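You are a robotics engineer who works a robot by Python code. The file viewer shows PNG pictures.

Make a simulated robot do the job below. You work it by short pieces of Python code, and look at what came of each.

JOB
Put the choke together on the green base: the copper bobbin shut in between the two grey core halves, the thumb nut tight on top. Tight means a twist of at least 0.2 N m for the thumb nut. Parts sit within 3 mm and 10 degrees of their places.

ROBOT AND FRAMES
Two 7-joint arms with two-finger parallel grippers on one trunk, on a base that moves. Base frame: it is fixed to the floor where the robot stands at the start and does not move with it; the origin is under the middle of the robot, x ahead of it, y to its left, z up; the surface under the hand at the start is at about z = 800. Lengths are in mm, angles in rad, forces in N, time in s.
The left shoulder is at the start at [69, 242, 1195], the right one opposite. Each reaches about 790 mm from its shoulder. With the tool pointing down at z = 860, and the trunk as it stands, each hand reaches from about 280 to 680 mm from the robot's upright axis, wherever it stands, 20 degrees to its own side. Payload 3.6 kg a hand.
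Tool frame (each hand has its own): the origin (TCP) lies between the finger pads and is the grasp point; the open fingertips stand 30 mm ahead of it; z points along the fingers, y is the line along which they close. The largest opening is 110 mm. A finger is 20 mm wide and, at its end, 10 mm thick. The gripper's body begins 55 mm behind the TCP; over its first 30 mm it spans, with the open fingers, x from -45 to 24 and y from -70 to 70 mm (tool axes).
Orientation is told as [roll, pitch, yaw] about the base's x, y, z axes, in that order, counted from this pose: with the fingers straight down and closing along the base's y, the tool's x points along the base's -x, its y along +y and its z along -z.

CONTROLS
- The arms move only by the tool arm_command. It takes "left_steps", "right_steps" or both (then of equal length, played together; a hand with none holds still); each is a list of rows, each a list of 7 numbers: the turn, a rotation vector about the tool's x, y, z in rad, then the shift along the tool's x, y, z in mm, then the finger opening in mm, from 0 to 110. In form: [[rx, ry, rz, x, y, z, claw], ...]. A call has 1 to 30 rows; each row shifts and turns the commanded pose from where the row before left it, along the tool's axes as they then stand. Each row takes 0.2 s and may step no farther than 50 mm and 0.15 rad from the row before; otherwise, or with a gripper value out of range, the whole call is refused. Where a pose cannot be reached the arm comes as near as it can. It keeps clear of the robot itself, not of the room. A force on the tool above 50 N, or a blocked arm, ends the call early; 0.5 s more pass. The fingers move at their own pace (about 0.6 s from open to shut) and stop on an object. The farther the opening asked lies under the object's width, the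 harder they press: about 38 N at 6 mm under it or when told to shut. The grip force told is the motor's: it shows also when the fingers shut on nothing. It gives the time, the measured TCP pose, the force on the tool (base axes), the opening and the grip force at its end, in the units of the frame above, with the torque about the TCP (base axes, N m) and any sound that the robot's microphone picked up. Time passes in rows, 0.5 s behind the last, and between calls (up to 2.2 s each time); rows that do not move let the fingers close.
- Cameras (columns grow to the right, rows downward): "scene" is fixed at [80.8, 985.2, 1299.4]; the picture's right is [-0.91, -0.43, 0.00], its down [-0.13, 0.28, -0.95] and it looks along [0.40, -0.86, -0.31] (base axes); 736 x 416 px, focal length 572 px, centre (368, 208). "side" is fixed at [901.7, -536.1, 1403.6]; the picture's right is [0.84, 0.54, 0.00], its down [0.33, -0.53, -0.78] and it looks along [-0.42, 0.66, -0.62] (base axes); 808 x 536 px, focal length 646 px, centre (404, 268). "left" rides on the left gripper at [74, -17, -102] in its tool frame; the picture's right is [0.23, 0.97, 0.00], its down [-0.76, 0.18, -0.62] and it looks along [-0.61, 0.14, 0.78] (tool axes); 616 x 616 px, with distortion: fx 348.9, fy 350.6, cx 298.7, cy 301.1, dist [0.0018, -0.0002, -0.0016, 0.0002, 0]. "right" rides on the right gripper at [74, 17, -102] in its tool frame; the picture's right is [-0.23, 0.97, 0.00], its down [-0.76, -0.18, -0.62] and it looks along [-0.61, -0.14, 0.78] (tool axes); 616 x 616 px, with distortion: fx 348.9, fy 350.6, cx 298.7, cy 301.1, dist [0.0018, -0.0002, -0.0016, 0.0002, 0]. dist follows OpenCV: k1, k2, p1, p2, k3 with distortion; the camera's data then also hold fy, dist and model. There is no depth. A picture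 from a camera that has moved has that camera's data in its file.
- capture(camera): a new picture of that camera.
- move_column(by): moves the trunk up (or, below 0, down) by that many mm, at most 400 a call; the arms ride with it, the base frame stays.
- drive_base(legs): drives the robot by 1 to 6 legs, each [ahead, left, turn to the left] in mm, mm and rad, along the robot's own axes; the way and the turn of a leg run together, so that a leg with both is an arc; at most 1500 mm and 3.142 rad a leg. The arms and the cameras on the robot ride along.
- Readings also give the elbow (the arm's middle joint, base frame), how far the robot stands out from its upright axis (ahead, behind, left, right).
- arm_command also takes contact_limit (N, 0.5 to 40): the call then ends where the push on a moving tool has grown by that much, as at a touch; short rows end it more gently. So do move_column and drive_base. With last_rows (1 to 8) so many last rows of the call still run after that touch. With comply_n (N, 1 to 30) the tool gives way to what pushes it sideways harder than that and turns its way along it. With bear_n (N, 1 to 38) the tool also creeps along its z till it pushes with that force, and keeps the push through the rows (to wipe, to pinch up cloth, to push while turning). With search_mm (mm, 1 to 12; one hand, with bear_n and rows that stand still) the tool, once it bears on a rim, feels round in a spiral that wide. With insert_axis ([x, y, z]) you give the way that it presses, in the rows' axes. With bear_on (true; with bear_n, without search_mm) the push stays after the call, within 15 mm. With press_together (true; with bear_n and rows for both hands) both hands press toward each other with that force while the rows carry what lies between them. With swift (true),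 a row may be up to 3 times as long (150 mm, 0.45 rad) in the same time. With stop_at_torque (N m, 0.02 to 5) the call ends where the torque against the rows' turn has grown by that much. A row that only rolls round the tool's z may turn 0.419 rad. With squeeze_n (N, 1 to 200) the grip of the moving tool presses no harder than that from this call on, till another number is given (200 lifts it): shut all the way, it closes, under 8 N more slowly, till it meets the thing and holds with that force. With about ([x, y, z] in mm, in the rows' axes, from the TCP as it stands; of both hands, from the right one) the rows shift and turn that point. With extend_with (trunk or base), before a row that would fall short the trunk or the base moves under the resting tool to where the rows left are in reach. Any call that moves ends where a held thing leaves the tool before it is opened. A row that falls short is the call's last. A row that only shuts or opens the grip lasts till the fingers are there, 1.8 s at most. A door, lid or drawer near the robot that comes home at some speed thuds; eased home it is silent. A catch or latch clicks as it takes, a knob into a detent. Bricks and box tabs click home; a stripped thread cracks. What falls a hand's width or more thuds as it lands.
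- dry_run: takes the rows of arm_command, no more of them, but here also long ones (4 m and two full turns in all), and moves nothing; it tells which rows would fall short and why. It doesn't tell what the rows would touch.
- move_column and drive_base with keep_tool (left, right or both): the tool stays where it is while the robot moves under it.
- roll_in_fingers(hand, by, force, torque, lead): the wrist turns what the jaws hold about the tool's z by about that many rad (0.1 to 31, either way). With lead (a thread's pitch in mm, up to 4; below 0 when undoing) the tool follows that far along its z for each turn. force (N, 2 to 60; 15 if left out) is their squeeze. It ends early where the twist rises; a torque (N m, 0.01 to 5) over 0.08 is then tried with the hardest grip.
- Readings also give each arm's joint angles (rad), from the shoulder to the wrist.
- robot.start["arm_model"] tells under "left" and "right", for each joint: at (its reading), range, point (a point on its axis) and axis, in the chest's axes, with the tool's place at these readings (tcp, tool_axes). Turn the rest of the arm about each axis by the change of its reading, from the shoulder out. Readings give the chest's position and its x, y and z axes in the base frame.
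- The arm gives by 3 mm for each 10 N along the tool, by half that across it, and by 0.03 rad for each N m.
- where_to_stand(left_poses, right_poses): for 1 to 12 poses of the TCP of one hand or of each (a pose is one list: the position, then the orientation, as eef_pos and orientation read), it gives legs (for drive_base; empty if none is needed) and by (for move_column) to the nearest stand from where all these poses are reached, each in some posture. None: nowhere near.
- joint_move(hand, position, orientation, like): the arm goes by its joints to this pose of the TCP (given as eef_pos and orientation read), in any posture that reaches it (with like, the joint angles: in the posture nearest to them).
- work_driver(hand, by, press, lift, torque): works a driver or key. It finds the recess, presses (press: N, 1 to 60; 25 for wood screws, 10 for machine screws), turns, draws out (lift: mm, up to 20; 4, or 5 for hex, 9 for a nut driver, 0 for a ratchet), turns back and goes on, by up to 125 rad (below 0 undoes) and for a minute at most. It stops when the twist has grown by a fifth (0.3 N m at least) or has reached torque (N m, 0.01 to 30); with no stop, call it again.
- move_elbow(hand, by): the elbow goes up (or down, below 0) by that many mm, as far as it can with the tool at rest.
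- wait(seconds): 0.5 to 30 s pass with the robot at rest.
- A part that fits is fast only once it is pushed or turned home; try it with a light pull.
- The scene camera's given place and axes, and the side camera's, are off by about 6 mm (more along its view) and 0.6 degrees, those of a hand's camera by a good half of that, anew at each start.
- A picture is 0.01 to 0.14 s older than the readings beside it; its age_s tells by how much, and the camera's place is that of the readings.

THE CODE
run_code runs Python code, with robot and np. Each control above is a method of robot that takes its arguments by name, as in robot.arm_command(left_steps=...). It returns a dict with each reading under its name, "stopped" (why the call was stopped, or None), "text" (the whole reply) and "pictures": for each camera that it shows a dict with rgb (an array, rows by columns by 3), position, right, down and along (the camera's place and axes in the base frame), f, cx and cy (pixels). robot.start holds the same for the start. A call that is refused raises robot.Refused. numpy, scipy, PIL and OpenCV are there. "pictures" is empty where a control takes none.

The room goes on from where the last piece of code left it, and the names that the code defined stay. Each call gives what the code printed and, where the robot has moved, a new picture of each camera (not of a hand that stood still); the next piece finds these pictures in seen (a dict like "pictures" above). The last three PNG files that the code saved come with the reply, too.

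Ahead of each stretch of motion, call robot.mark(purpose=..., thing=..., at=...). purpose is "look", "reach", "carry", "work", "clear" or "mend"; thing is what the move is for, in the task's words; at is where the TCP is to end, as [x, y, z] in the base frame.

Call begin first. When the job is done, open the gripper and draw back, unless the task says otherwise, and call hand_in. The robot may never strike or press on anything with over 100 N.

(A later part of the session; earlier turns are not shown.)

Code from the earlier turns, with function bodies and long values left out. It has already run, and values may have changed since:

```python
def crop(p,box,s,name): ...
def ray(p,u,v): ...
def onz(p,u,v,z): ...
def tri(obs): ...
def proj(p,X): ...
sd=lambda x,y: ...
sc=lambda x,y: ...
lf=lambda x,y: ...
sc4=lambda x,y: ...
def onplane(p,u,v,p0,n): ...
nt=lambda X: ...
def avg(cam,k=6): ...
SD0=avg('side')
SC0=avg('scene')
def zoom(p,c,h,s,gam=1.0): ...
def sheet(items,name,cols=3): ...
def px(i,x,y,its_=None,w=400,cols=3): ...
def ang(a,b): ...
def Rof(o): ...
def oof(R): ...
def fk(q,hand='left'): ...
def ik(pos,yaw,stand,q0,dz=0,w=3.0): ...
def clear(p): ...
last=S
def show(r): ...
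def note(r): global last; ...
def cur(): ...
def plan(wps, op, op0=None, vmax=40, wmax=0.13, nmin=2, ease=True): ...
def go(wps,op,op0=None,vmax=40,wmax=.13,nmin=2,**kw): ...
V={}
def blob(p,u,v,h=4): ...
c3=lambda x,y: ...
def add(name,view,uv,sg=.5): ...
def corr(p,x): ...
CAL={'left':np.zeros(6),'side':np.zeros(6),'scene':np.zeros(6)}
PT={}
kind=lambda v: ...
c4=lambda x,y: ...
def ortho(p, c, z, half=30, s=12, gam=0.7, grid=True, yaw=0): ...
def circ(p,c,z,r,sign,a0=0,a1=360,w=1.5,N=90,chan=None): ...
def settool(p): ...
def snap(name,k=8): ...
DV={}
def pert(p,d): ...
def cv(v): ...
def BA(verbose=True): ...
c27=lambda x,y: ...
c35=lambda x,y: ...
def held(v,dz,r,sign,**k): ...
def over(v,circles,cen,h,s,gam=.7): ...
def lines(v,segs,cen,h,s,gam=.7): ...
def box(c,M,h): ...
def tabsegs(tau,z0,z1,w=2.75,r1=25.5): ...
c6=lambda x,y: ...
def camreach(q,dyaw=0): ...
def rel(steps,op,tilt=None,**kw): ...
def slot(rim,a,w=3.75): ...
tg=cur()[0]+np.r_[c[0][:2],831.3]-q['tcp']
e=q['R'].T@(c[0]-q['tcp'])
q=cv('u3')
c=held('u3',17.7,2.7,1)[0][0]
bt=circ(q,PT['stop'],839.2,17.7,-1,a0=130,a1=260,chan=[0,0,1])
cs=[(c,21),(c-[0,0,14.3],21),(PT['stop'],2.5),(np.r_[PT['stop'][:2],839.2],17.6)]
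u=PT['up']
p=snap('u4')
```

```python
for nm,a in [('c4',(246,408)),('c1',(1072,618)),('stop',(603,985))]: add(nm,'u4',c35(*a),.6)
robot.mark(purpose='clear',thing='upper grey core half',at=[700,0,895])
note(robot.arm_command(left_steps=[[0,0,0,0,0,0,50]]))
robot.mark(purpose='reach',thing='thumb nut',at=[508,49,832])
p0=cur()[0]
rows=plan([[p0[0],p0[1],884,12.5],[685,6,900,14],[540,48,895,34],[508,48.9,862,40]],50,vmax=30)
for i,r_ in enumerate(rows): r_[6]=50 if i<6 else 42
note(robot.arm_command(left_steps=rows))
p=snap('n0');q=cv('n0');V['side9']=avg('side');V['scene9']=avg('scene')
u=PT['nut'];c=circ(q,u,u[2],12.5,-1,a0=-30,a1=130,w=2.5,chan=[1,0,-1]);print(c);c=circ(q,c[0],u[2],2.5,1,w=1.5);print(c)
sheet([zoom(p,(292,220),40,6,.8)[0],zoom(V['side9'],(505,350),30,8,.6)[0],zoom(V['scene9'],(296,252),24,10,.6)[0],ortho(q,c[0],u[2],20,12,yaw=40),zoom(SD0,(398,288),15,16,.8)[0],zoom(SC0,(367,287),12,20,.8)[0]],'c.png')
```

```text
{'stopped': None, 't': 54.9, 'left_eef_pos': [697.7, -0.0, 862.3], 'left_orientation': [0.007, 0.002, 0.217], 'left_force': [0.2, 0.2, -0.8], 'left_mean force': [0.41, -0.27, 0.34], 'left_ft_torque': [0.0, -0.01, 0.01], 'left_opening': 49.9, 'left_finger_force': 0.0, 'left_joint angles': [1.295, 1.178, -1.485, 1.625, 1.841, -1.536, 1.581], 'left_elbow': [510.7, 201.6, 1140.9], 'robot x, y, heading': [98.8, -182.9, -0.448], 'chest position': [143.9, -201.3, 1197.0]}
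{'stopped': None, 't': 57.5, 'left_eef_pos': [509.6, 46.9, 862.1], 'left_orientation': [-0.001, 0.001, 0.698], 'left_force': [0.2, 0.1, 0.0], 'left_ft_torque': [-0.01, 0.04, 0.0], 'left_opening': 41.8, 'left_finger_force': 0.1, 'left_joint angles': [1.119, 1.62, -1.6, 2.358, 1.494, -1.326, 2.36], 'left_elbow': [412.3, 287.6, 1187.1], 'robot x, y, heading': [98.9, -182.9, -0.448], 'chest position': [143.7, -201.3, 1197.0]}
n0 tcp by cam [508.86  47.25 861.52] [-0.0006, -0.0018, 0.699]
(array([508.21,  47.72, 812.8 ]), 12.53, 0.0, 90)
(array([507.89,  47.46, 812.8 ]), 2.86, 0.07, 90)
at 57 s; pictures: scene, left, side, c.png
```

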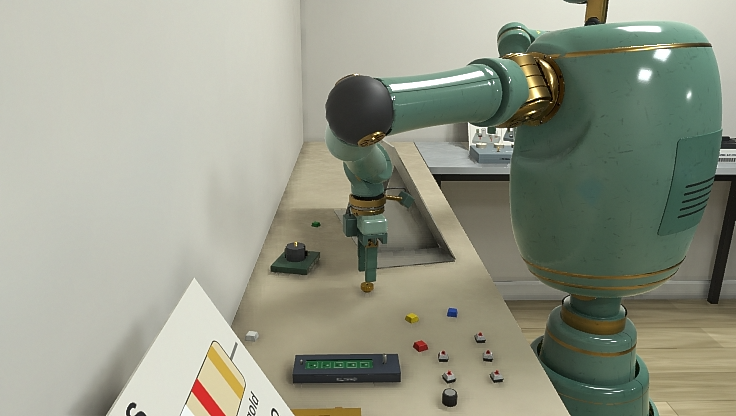

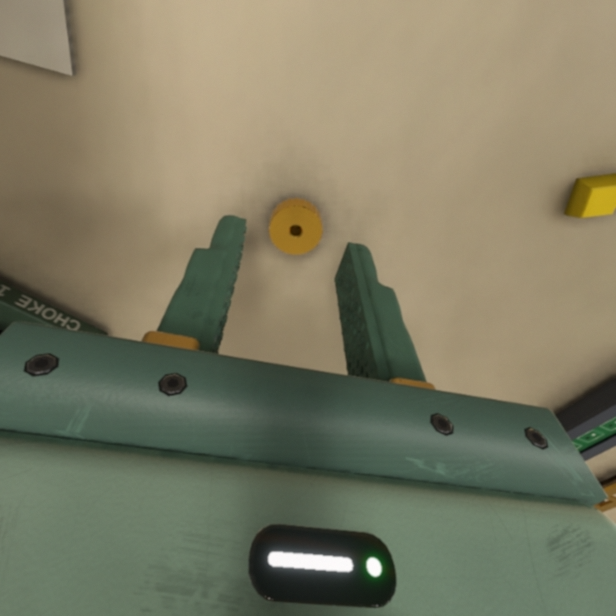

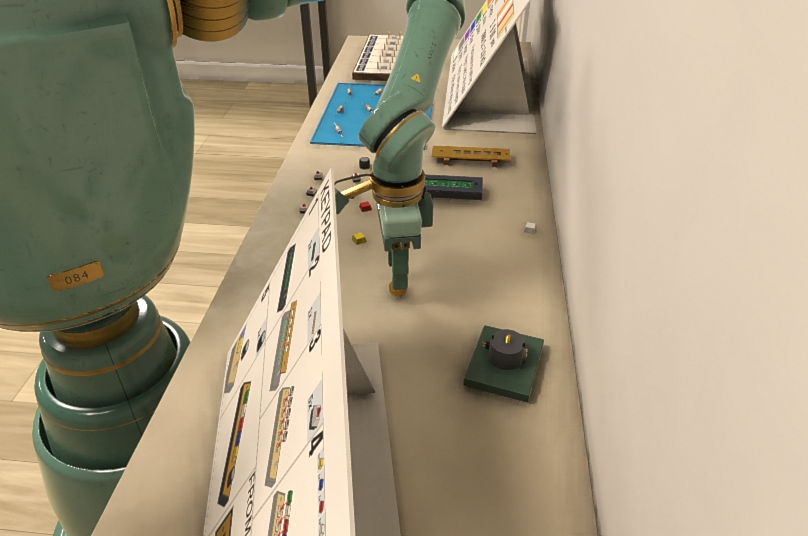

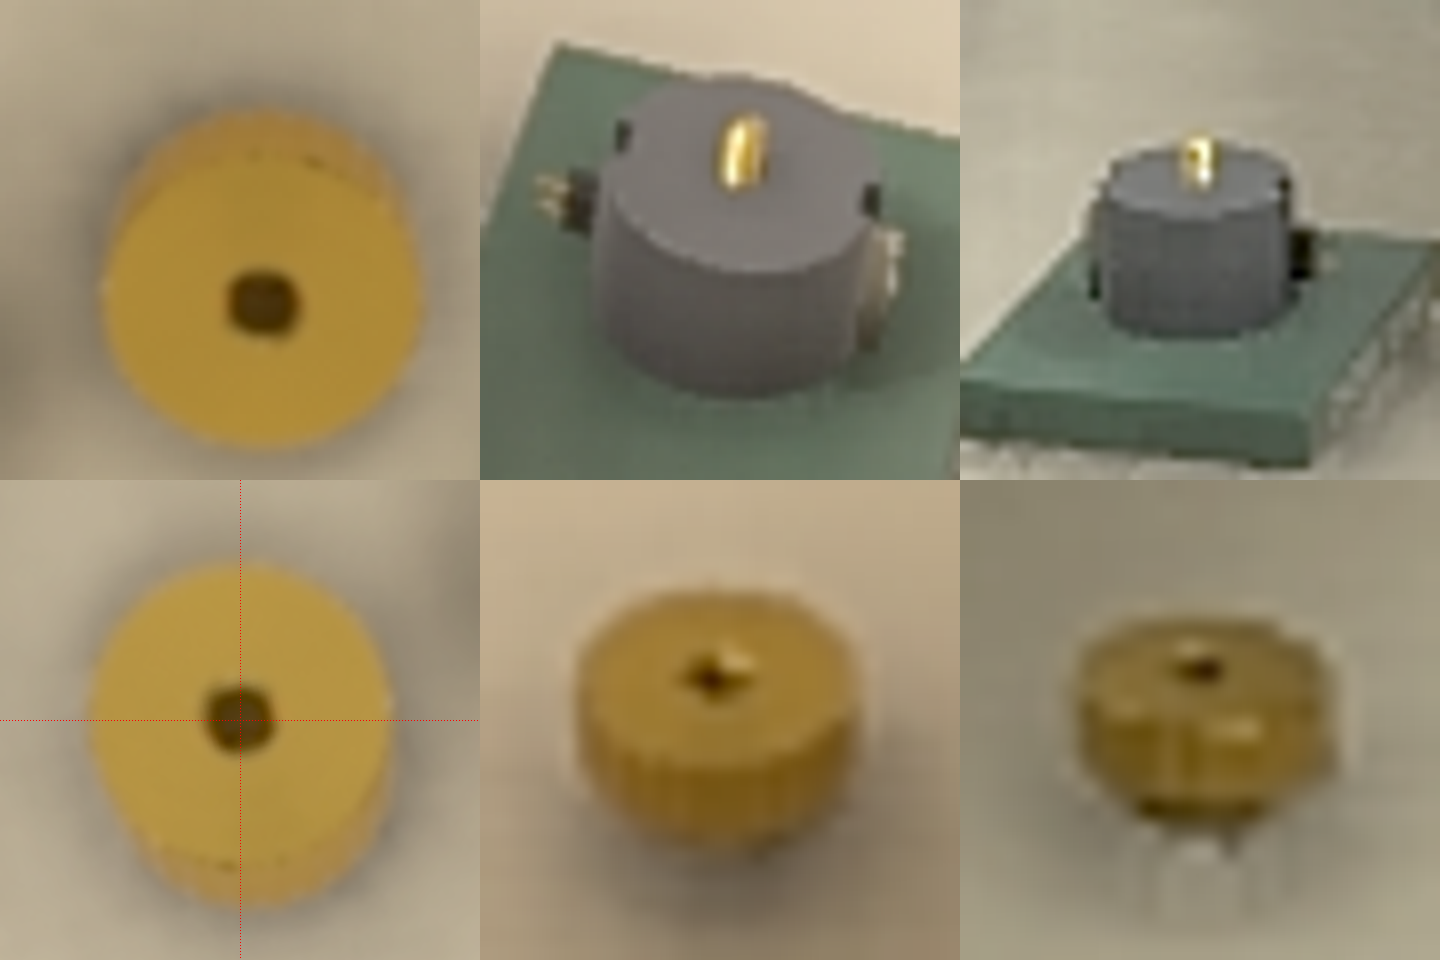

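```python
add('nut','n0',proj(q,np.array([508.1,47.6,812.8]))[0],.3);add('plate','n0',(73,75),1.)
tg=cur()[0]+np.array([508.1,47.6,831.8])-q['tcp']
go([[*(tg+[0,0,14]),40],[*tg,40]],38,vmax=14)
p=snap('n1');q=cv('n1');c=circ(q,[508.1,47.6],812.9,12.5,-1,a0=-60,a1=150,w=2.5,chan=[1,0,-1]);e=q['R'].T@(c[0]-q['tcp']);print(c,e)
if np.abs(e[:2]).max()<3.5 and 16<e[2]<22:
    note(robot.arm_command(left_steps=[[0,0,0,e[0]*.8,e[1]*.8,max(0,e[2]-18.7),32],[0,0,0,0,0,0,0],[0,0,0,0,0,0,0]]))
    p=snap('n2')
    if 21<last['left_opening']<27:
        robot.mark(purpose='carry',thing='thumb nut',at=[700,-.3,885])
        p0=cur()[0]
        a=plan([[p0[0],p0[1],848,40],[545,48,880,42],[675,10,897,68],[700,-.3,895,80]],0,vmax=22)
        a=[[x*.35 for x in a[0]],[x*.65 for x in a[0]]]+a[1:]
        note(robot.arm_command(left_steps=a));print([l for l in last['text'].split('\n') if 'allow' in l])
        p=snap('n3');V['side10']=avg('side');V['scene10']=avg('scene')
        crop(p,(120,0,480,330),3.5,'a.png')
        sheet([zoom(V[k],(292,260),60,4,.7)[0] for k in('n1','n2','n3')],'c.png',3)
```

```text
{'stopped': None, 't': 58.8, 'left_eef_pos': [508.6, 48.0, 832.9], 'left_orientation': [-0.001, 0.001, 0.698], 'left_force': [-0.4, -0.1, 0.7], 'left_ft_torque': [-0.02, 0.01, -0.01], 'left_opening': 37.8, 'left_finger_force': 0.0, 'left_joint angles': [1.065, 1.569, -1.641, 2.299, 1.395, -1.244, 2.358], 'left_elbow': [423.2, 278.8, 1176.6], 'robot x, y, heading': [98.8, -182.9, -0.448], 'chest position': [143.8, -201.3, 1197.0]}
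n1 tcp by cam [507.85  49.54 832.54] [-0.0011, 0.0019, 0.6982]
(array([507.52,  48.64, 812.9 ]), 12.59, 0.0, 90) [ 0.79 -0.46 19.65]
{'stopped': None, 't': 59.7, 'left_eef_pos': [508.9, 46.8, 830.9], 'left_orientation': [-0.001, 0.003, 0.698], 'left_force': [0.0, 0.9, -0.3], 'left_mean force': [0.17, 0.45, -0.11], 'left_ft_torque': [0.01, 0.0, 0.0], 'left_opening': 23.9, 'left_finger_force': 38.0, 'left_joint angles': [1.065, 1.562, -1.641, 2.299, 1.393, -1.248, 2.367], 'left_elbow': [424.6, 279.2, 1173.9], 'robot x, y, heading': [98.8, -182.9, -0.448], 'chest position': [143.8, -201.3, 1197.0]}
n2 tcp by cam [508.57  47.25 832.5 ] [-0.0016, 0.0024, 0.6978]
{'stopped': None, 't': 63.2, 'left_eef_pos': [699.4, 1.8, 896.3], 'left_orientation': [-0.001, -0.006, 1.396], 'left_force': [0.5, -0.6, -0.3], 'left_ft_torque': [0.04, -0.02, 0.0], 'left_opening': 23.9, 'left_finger_force': 38.1, 'left_joint angles': [1.384, 1.216, -1.501, 1.677, 1.909, -1.616, 2.801], 'left_elbow': [505.1, 204.7, 1153.7], 'robot x, y, heading': [98.8, -182.9, -0.448], 'chest position': [144.1, -201.4, 1196.6]}
["left joints allow a turn about the tool's z of: [5.76, -0.175]"]
n3 tcp by cam [698.61   1.24 896.73] [-0.0012, -0.0061, 1.3993]
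at 63 s; pictures: scene, left, side, a.png, c.png
```

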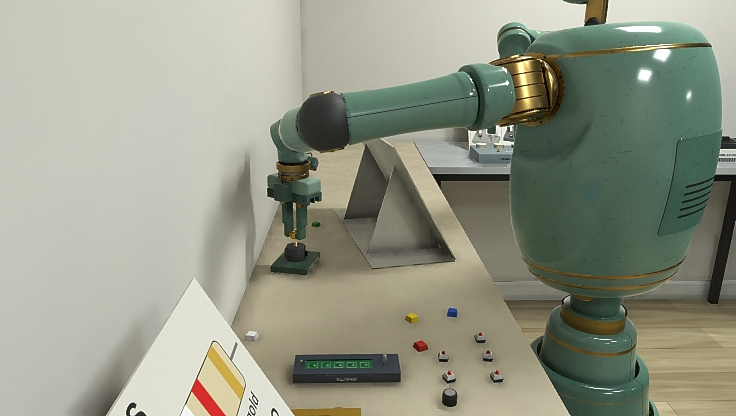

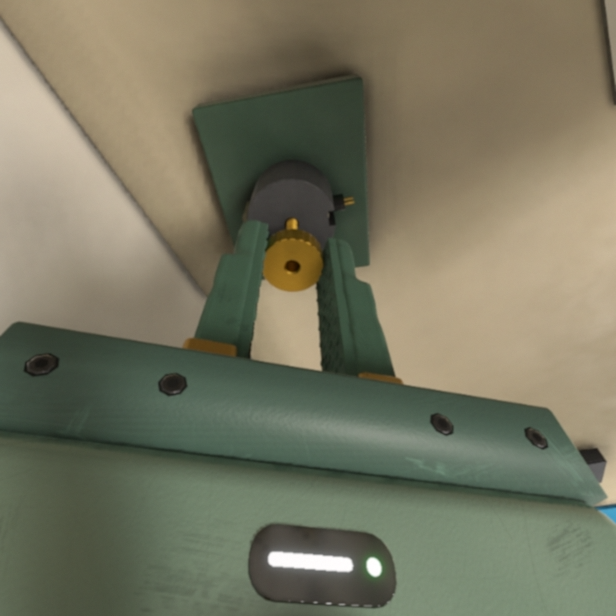

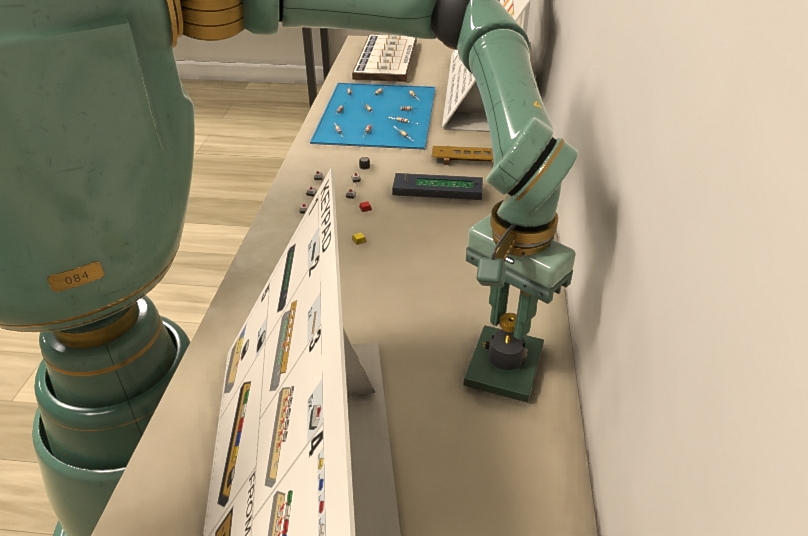

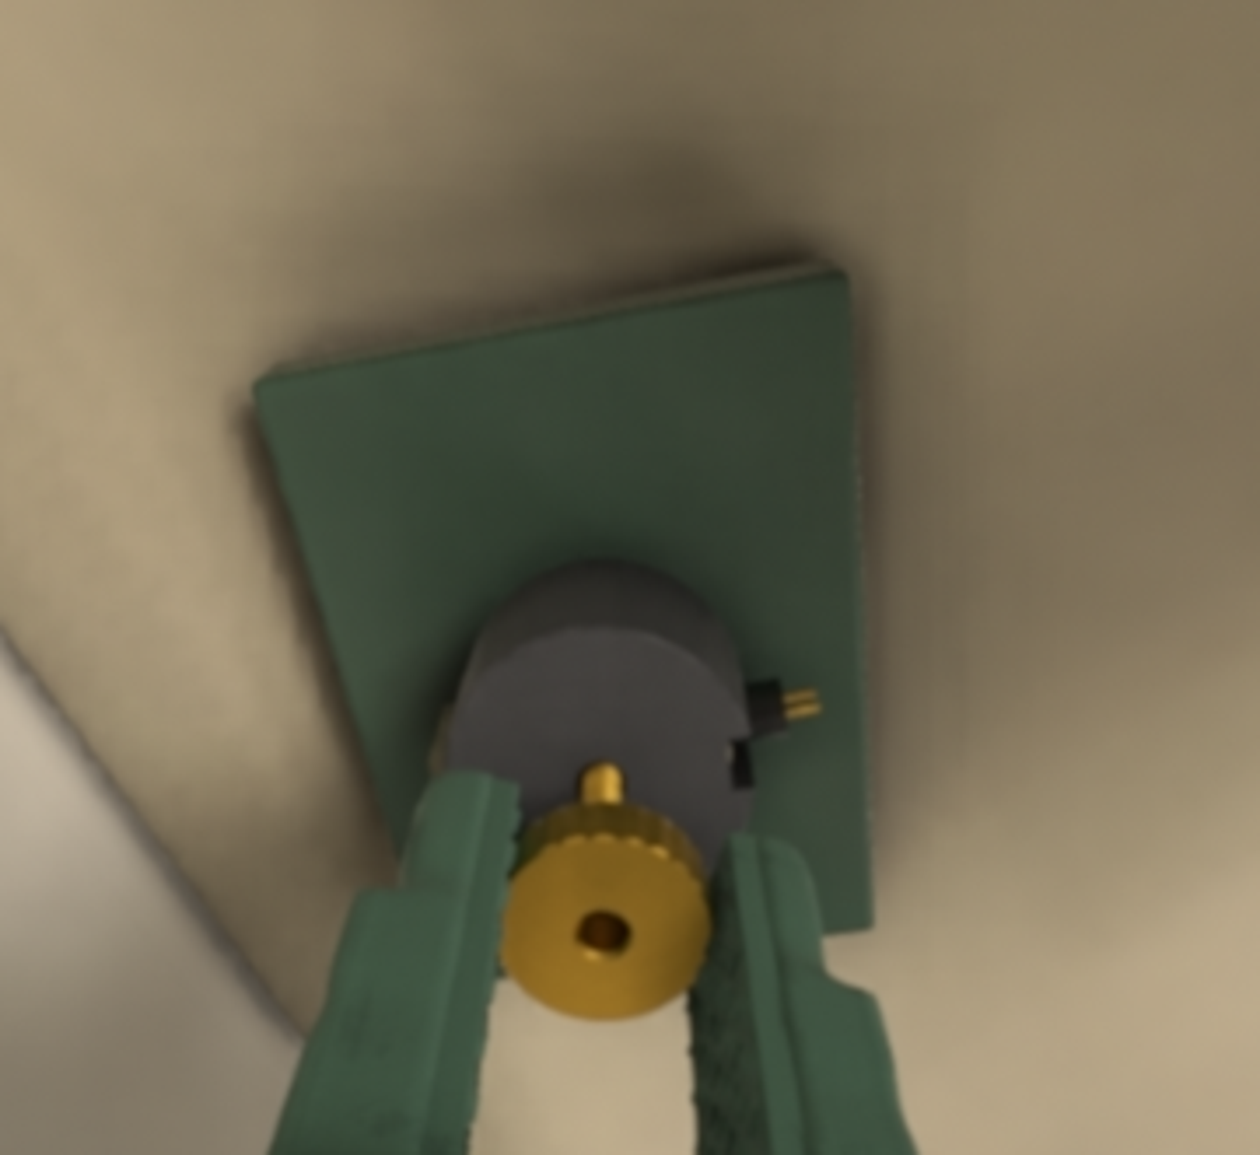

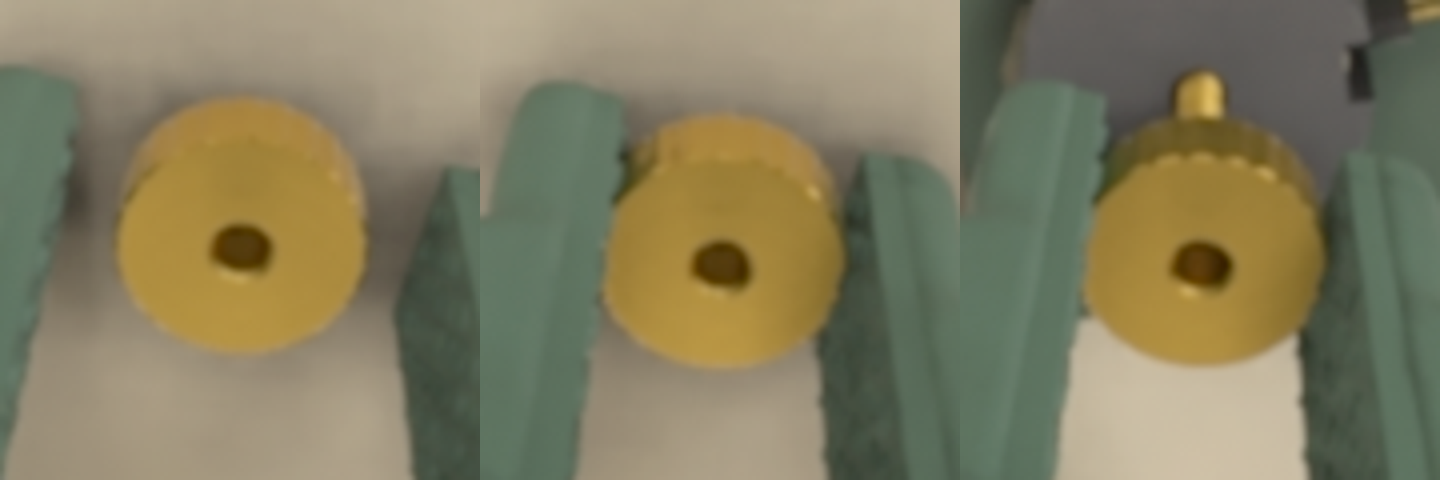

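```python
for nm,a in [('c3',(252,386)),('c4',(849,276)),('c1',(874,927))]: add(nm,'n3',c35(*a),.5)
BA(False);q=cv('n3');print(DV['n3'],PT['stop'],PT['nut'],q['tcp'],oof(q['R']).round(4).tolist())
for dz in(18,19,20):
    h=held('n3',dz,12.5,-1,a0=-10,a1=170,chan=[1,0,-1]);print(dz,h,circ(q,h[0][0],h[0][0][2],2.8,1)[0],circ(cv('side10'),h[0][0],h[0][0][2],12.5,-1,a0=50,a1=230,chan=[1,0,-1]))
print('core top',circ(q,PT['stop'],843.8,21,-1,a0=200,a1=350),circ(cv('side9'),PT['stop'],843.8,21,-1,chan=[1,-.5,1]))
c=held('n3',19,12.5,-1,a0=-10,a1=170,chan=[1,0,-1])[0][0];print('offset',PT['stop']-c)
cs=[(c,12.5),(c-[0,0,9],12.5),(c,2.7),(np.r_[PT['stop'][:2],843.8],21),(np.r_[PT['stop'][:2],843.8],2.5)]
sheet([over('side10',cs,(507,335),30,8),over('n3',cs,(292,235),60,4),over('scene10',cs,(296,243),20,12)],'c.png',3)
```

```text
[ 0.41  0.48 -0.08  0.   -0.   -0.  ] [699.98  -0.35 853.44] [508.28  48.13 812.44] [699.02   1.72 896.65] [-0.0012, -0.0069, 1.3984]
18 ((array([699.43,   1.81, 878.65]), 12.4, 0.01, 90), array([-0.03, -0.36, 18.  ])) [699.33   1.48 878.65] (array([699.43,  -0.33, 878.65]), 11.9, 0.27, 85)
19 ((array([699.42,   2.5 , 877.65]), 12.47, 0.01, 90), array([-0.7 , -0.23, 19.01])) [699.33   2.13 877.65] (array([698.51,   0.89, 877.65]), 11.47, 0.26, 85)
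20 ((array([699.4 ,   3.13, 876.65]), 12.59, 0.01, 90), array([-1.31, -0.11, 20.01])) [699.3    2.78 876.65] (array([698.23,   1.77, 876.65]), 11.53, 0.28, 87)
core top (array([700.39,   0.96, 843.8 ]), 22.14, 0.14, 85) (array([700.13,  -0.13, 843.8 ]), 21.03, 0.26, 57)
offset [  0.57  -2.85 -24.21]
at 63 s; pictures: c.png
```

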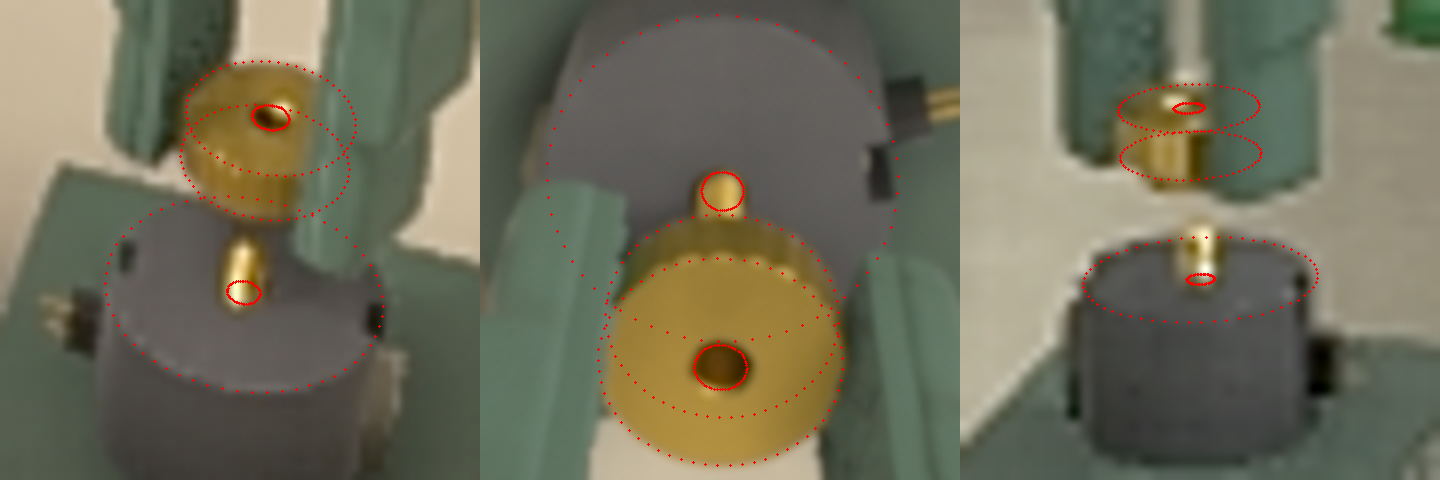

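```python
r=rel([[.5,-1.9,-2],[.2,-.75,-3]]+[[0,0,-2]]*2+[[0,0,-1.2]]*8,0,tilt=(.001,.007),contact_limit=3)
p=snap('n4');V['side11']=avg('side');V['scene11']=avg('scene')
crop(p,(120,0,480,330),3.5,'a.png')
sheet([zoom(V['side11'],(507,340),30,10,.7)[0],zoom(V['scene11'],(296,245),20,15,.7)[0]],'c.png',2)
```

```text
{'stopped': "stopped in row 10 (left hand): the force on the tool changed by as much as was asked; the commanded pose now lies on the row's line, as far along as the tool got", 't': 65.8, 'left_eef_pos': [698.6, -0.5, 879.6], 'left_orientation': [0.006, -0.002, 1.394], 'left_force': [-1.3, 0.4, -1.7], 'left_ft_torque': [-0.01, -0.07, 0.02], 'left_opening': 23.8, 'left_finger_force': 38.7, 'left_joint angles': [1.354, 1.196, -1.504, 1.649, 1.887, -1.576, 2.779], 'left_elbow': [507.5, 202.2, 1147.7], 'robot x, y, heading': [98.8, -182.9, -0.448], 'chest position': [143.9, -201.5, 1196.6]}
n4 tcp by cam [699.99  -0.72 879.72] [0.0062, -0.0002, 1.3976]
at 66 s; pictures: scene, left, side, a.png, c.png
```

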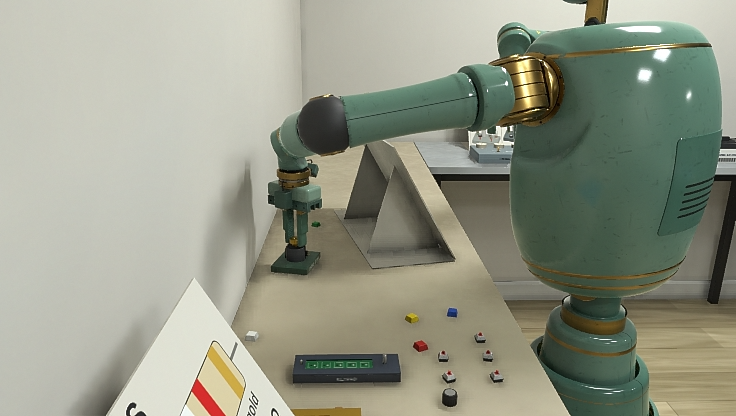

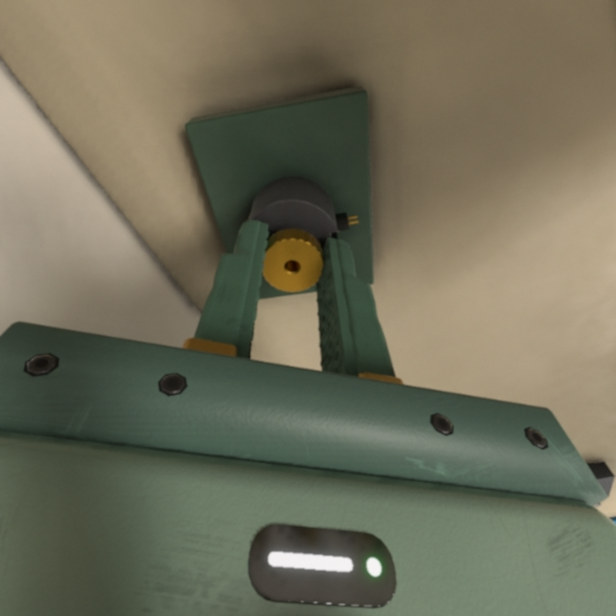

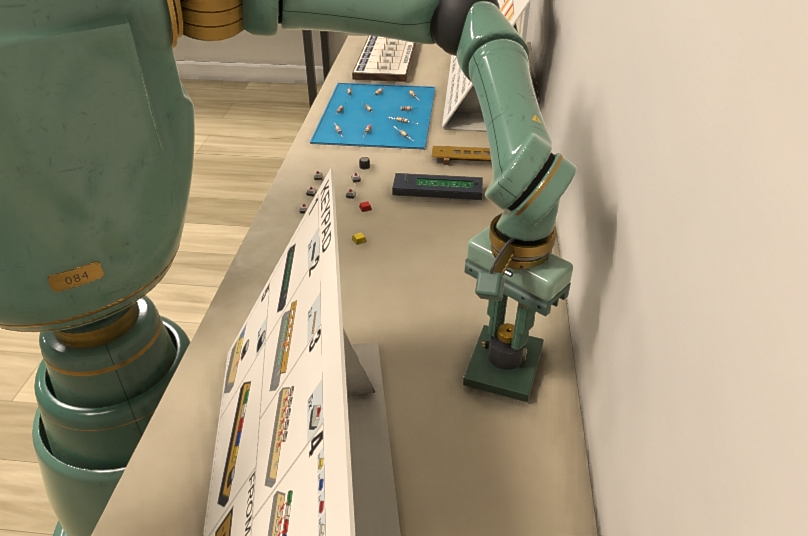

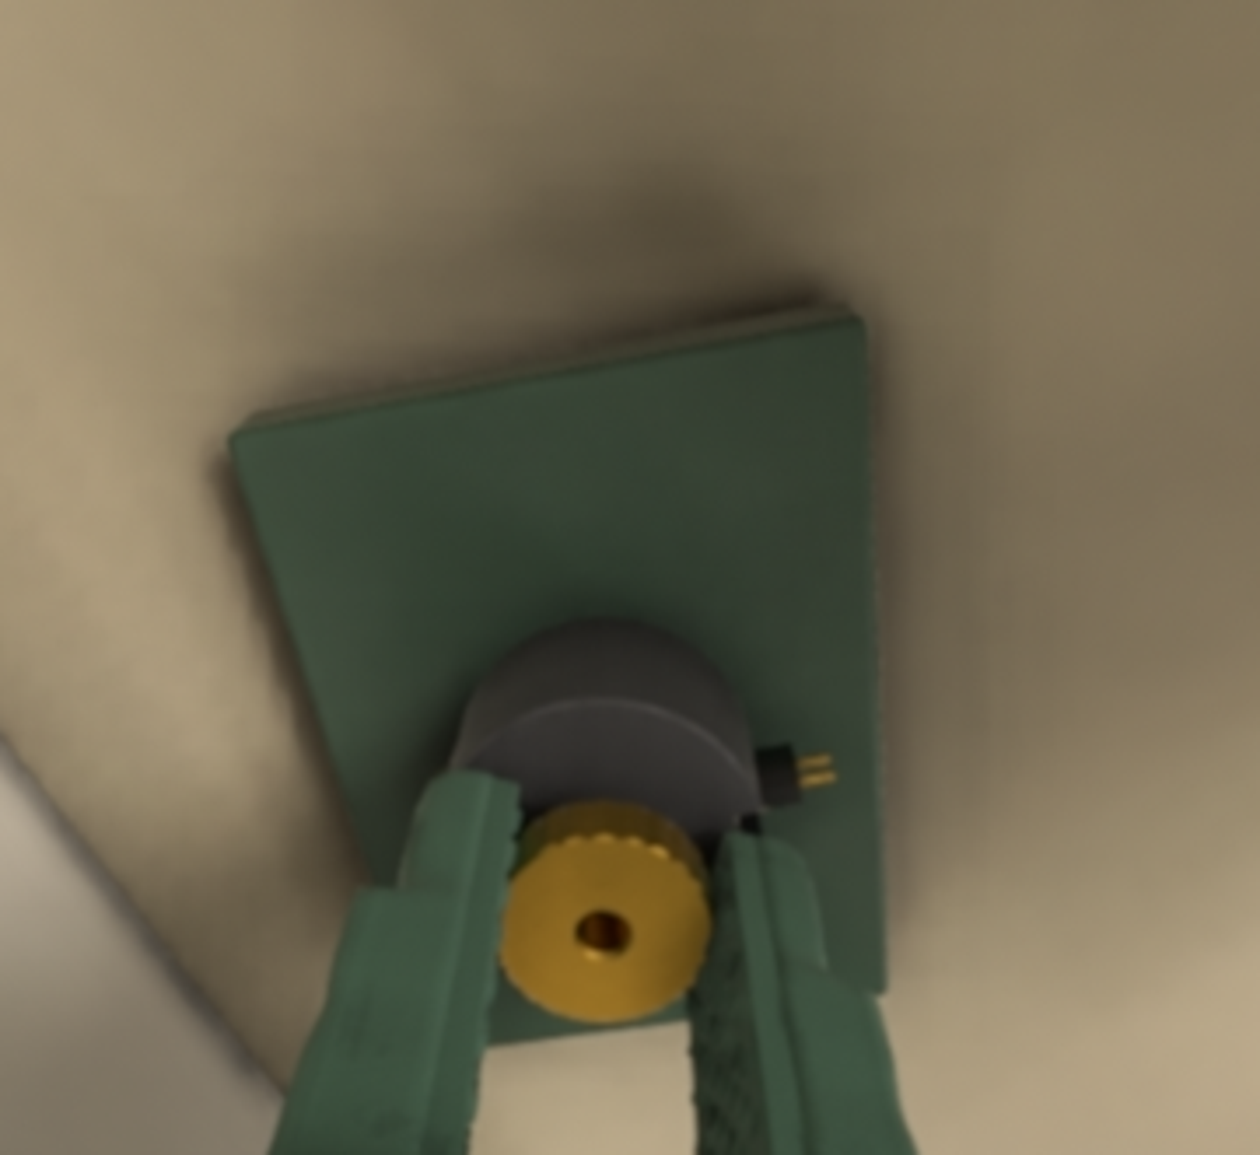

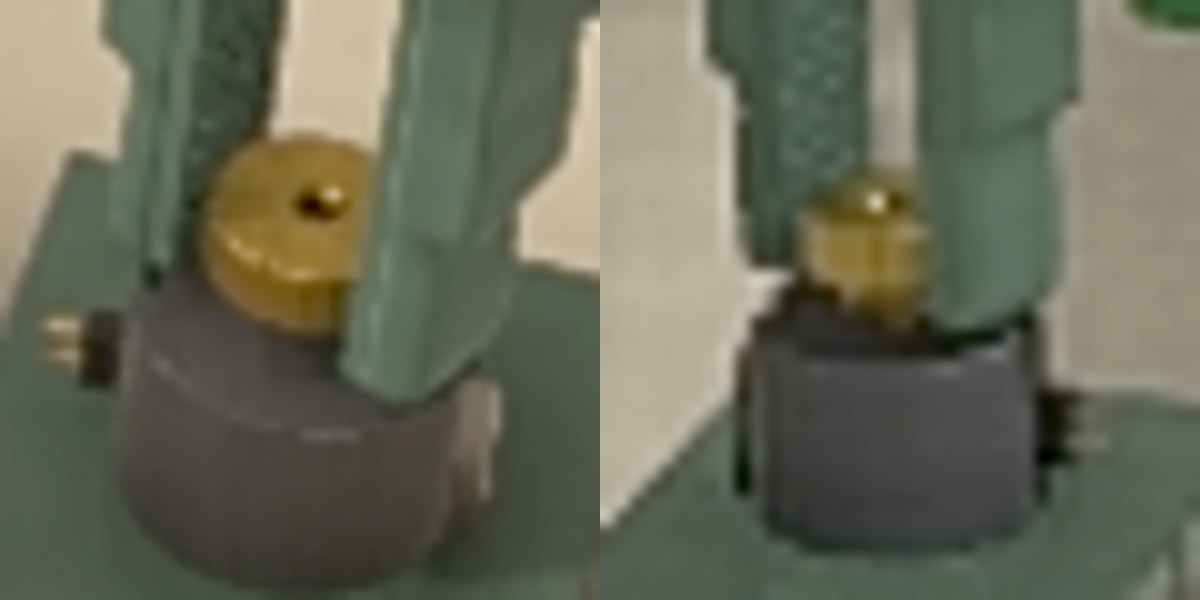

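```python
robot.mark(purpose='work',thing='thumb nut',at=[700,-.3,876.3])
prof=np.array([.5,.9,1,1,1,1,1,1,1,.9,.5]);A_=last['left_orientation'][2]-np.radians(-106)
rows=[[0,0,float(a),0,0,0,0] for a in prof/prof.sum()*A_]
try:
    r=note(robot.arm_command(left_steps=rows,bear_n=3,stop_at_torque=.15,about=[-.5,-.1,19]))
except robot.Refused as e:
    print('refused',e)
else:
    print(r['text'])
    p=snap('n5');V['side12']=avg('side');V['scene12']=avg('scene')
    sheet([zoom(V['side12'],(507,340),30,10,.7)[0],zoom(V['scene12'],(296,245),20,15,.7)[0]],'c.png',2)
```

```text
{'stopped': None, 't': 68.6, 'left_eef_pos': [698.5, 0.7, 879.0], 'left_orientation': [-0.006, 0.003, -1.85], 'left_force': [1.1, 2.5, 3.4], 'left_ft_torque': [-0.02, 0.04, 0.04], 'left_opening': 23.8, 'left_finger_force': 37.8, 'left_joint angles': [1.148, 1.182, -1.239, 1.649, 1.859, -1.682, -0.438], 'left_elbow': [501.6, 203.0, 1127.2], 'robot x, y, heading': [98.8, -182.9, -0.448], 'chest position': [143.7, -201.3, 1196.7]}
t: 68.6
left_eef_pos: [698.5, 0.7, 879.0]
left_orientation: [-0.006, 0.003, -1.85]
left_force: [1.1, 2.5, 3.4]
left_ft_torque: [-0.02, 0.04, 0.04]
left_opening: 23.8
left_finger_force: 37.8
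left_joint angles: [1.148, 1.182, -1.239, 1.649, 1.859, -1.682, -0.438]
left_elbow: [501.6, 203.0, 1127.2]
right_eef_pos: [367.3, -492.9, 1074.8]
right_orientation: [0.002, 0.002, -0.448]
right_force: [0.9, -0.6, 0.6]
right_ft_torque: [-0.01, 0.01, 0.0]
right_opening: 109.5
right_finger_force: 0.0
right_joint angles: [1.95, 0.798, -1.588, 2.201, -1.979, 1.948, -2.372]
right_elbow: [178.7, -708.5, 1250.1]
left joints allow a turn about the tool's z of: [2.618, -3.491]
trunk travel left (down, up): [-311.0, 452.0]
robot x, y, heading: [98.8, -182.9, -0.448]
stands out: [522.0, 305.0, 587.0, 507.0]
chest position: [143.7, -201.3, 1196.7]
chest axes: [[0.8923, -0.4298, -0.1382], [0.4339, 0.9009, 0.0], [0.1245, -0.06, 0.9904]]
n5 tcp by cam [700.28   0.33 879.74] [-0.0038, 0.0041, -1.8487]
at 69 s; pictures: scene, left, side, c.png
```

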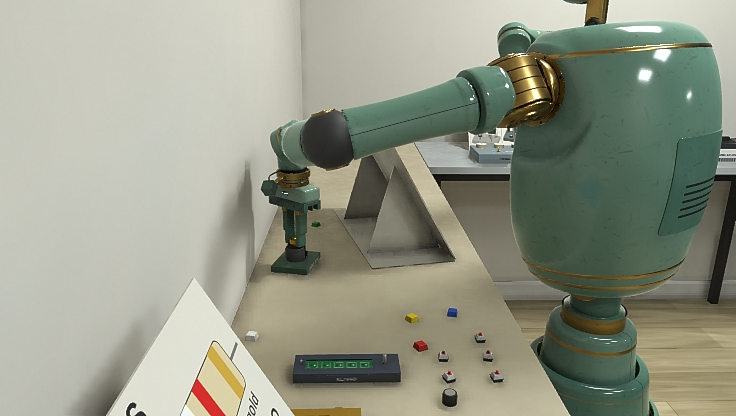

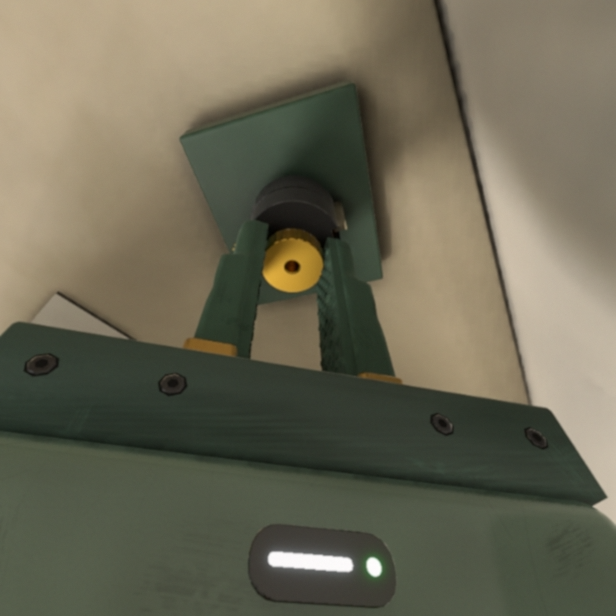

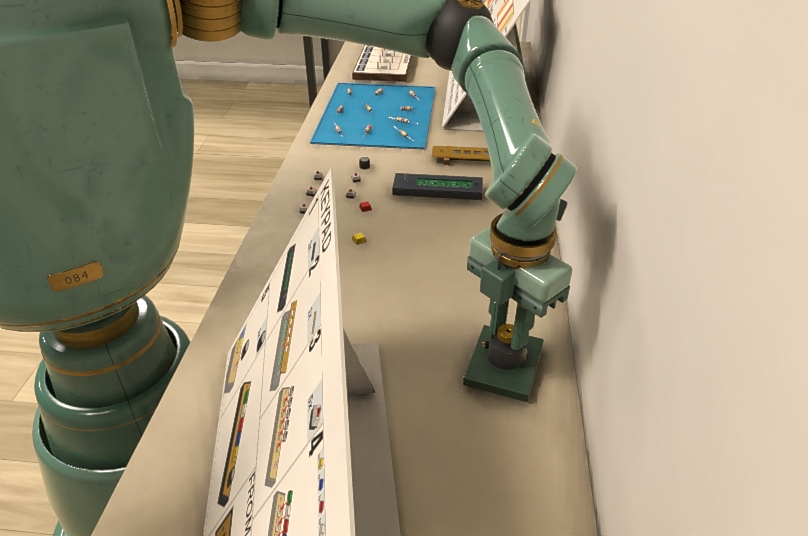

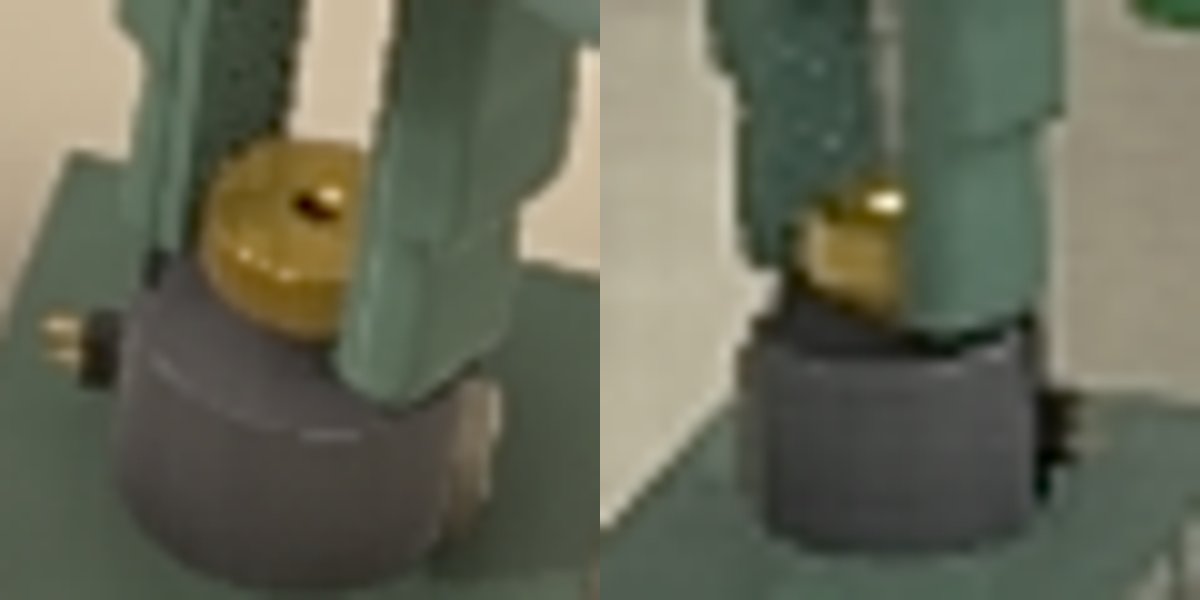

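```python
def brief(tag,r):
    global last;last=r
    print(tag,r['t'],r['left_eef_pos'],r['left_orientation'],'F',r['left_force'],'T',r['left_ft_torque'],'op',r['left_opening'],r['left_finger_force'],'elb',r['left_elbow'],r['stopped'],[l for l in r['text'].split('\n') if 'sound' in l or 'hear' in l])
def back(shift=(0,0,0),grip=21.):
    A=np.radians(80)-last['left_orientation'][2];N=int(np.ceil(A/.41+1));pr=np.ones(N);pr[0]=pr[-1]=.5
    s=cur()[1].T@np.array(shift,float)
    rows=[[0,0,0,0,0,0,33]]+[[0,0,-float(a),0,0,0,33] for a in pr/pr.sum()*A]+[[0,0,0,0,0,0,33],[0,0,0,0,0,0,grip]]
    rows[1][3:6]=s.tolist()
    brief('back',robot.arm_command(left_steps=rows))
def stroke(grip=21.,lead=.8,lim=.12):
    A=last['left_orientation'][2]-np.radians(-106)
    rows=[[0,0,float(a),0,0,float(a*lead/2/np.pi),grip] for a in prof/prof.sum()*A]
    brief('turn',robot.arm_command(left_steps=rows,stop_at_torque=lim))
def nutz(p):
    q=corr(p,CAL['side']);c=circ(q,PT['stop'],859.5,12.5,-1,a0=80,a1=215,w=3,chan=[1,-1,0])[0]
    g=p['rgb'].astype(float);m=np.clip(g[...,0]-g[...,1],0,None)[318:345,503:509].mean(1)
    i=np.argmax(m>.5*np.median(np.sort(m)[-12:]));th=.5*np.median(np.sort(m)[-12:])
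    return round(318+i-1+(th-m[i-1])/(m[i]-m[i-1]),2)
print(nutz(V['side11']),nutz(V['side12']))
NS=[]
for k in range(2):
    back(shift=(0,-.2,.5) if k==0 else (0,0,0))
    if last['stopped'] or not 23<last['left_opening']<26: break
    stroke()
    NS.append(avg('side'));print('edge row',nutz(NS[-1]))
    if last['stopped']:break
p=snap('n6')
sheet([zoom(x,(507,340),24,10,.7)[0] for x in [V['side12']]+NS]+[zoom(V[k],(292,250),60,4,.7)[0] for k in('n5','n6')]+[zoom(avg('scene'),(296,245),16,15,.7)[0]],'c.png',3)
```

```text
317.92 322.43
back 71.9 [699.4, 1.6, 878.5] [0.008, -0.002, 1.4] F [1.7, 1.1, 1.8] T [0.01, -0.02, 0.01] op 24.2 22.2 elb [509.0, 200.6, 1138.5] None []
turn 74.5 [699.4, -1.0, 879.9] [-0.004, -0.001, -1.85] F [-0.7, -2.2, -0.4] T [-0.06, -0.02, 0.06] op 24.1 22.4 elb [500.3, 203.8, 1126.9] None []
edge row 320.65
back 77.9 [699.1, 0.9, 879.1] [0.007, -0.003, 1.4] F [-1.4, 0.2, 0.2] T [-0.02, -0.04, 0.02] op 24.5 21.6 elb [506.7, 201.4, 1139.1] None []
turn 80.5 [699.3, -0.1, 879.6] [-0.007, 0.002, -1.854] F [-0.2, -2.2, 0.9] T [0.0, -0.02, 0.01] op 24.5 21.8 elb [501.9, 203.9, 1121.9] None []
edge row 321.29
n6 tcp by cam [699.22  -2.06 880.04] [-0.0078, 0.0018, -1.8541]
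at 80 s; pictures: scene, side, c.png
```

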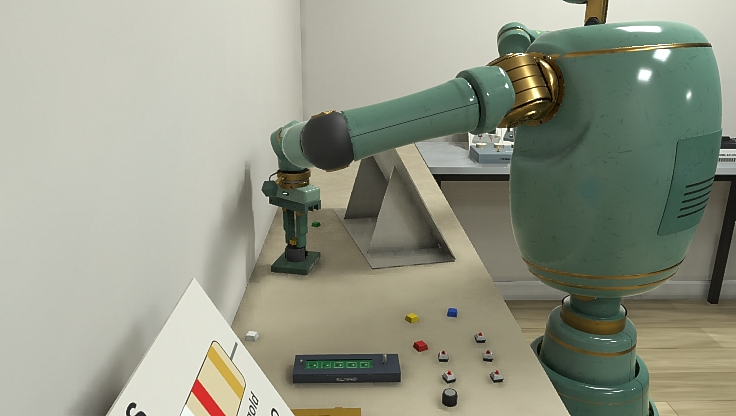

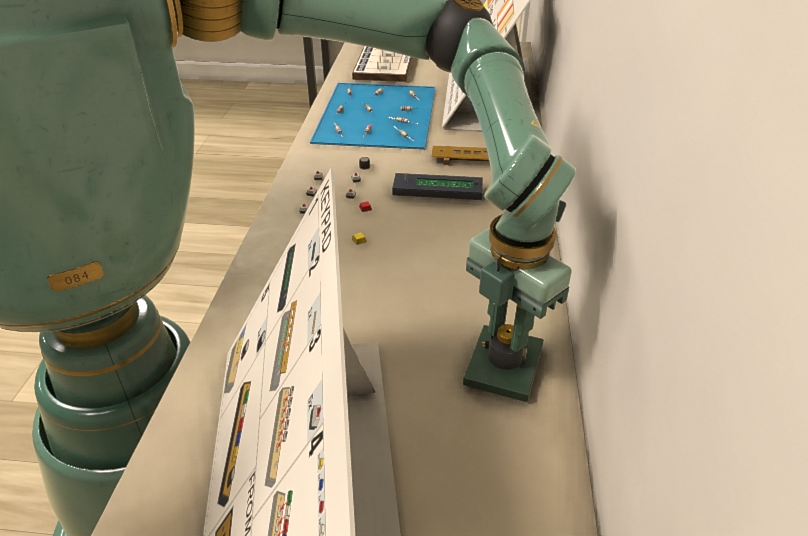

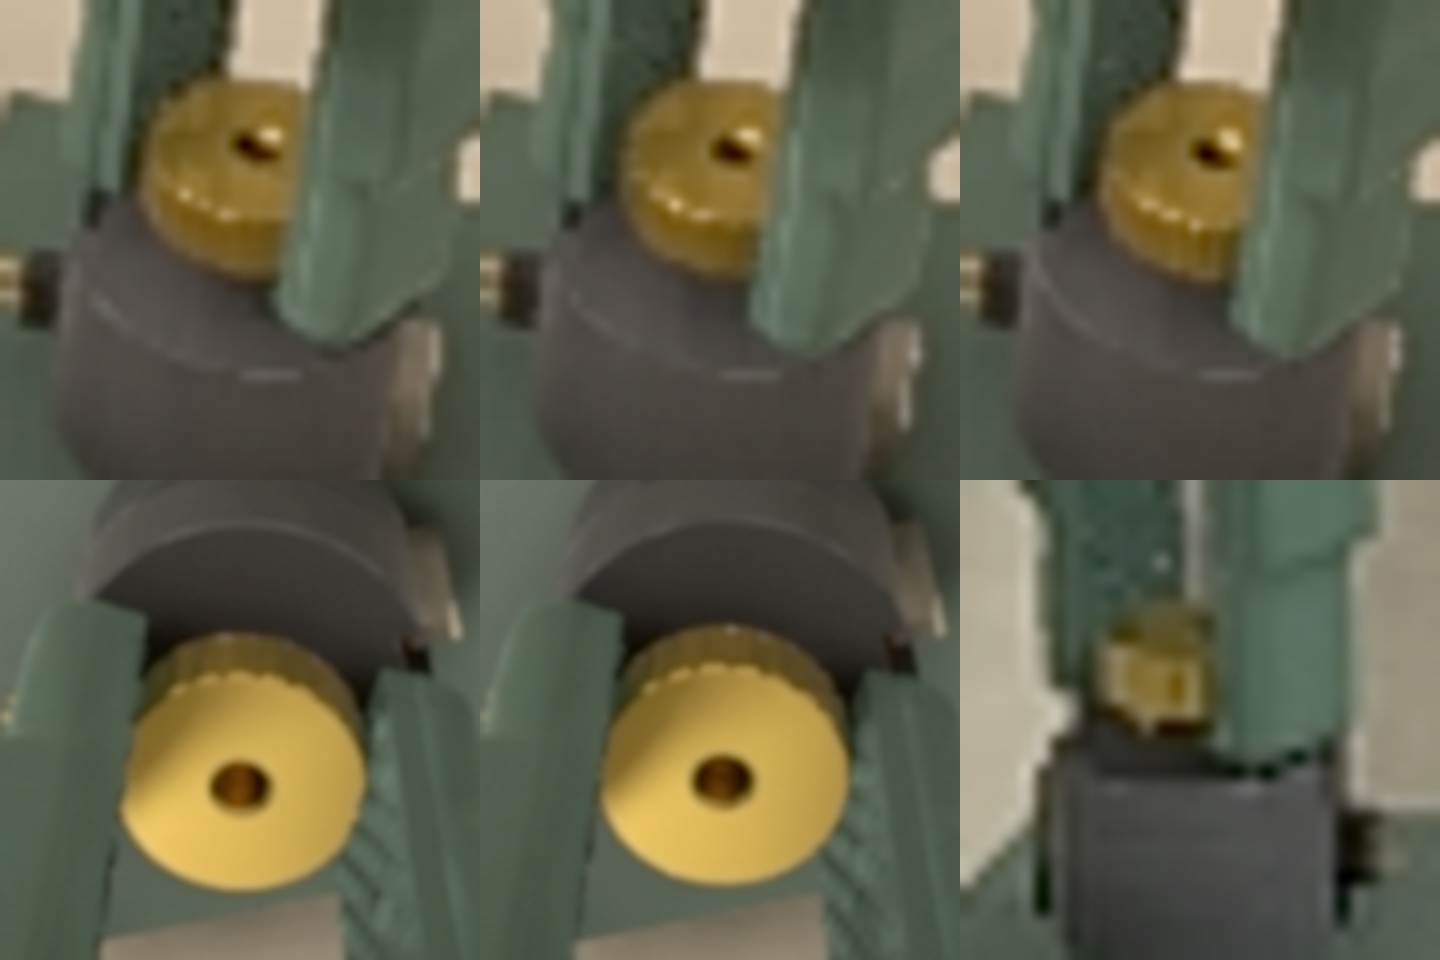

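```python
def nutz(p):
    g=p['rgb'].astype(float).mean(2)
    m=g[318:328,509:511].mean(1);a=318-.5+np.sum((m-m[-2:].mean())/(m[:2].mean()-m[-2:].mean()))
    gg=p['rgb'].astype(float);y=(gg[...,0]-gg[...,2])[341:350,504:509].mean(1);b=341-.5+np.sum((y-y[-1])/(y[0]-y[-1]))
    return round(a,2),round(b,2)
print([nutz(x) for x in [V['side11'],V['side12']]+NS])
q=cv('side12');print(proj(q,np.array([[700,0,860.],[700,0,859.]])))
```

```text
[(np.float64(323.2), np.float64(342.58)), (np.float64(323.66), np.float64(342.79)), (np.float64(323.66), np.float64(342.91)), (np.float64(323.88), np.float64(343.22))]
[[508.43 331.34]
 [508.35 331.94]]
at 80 s; pictures: none, as the robot has not moved
```

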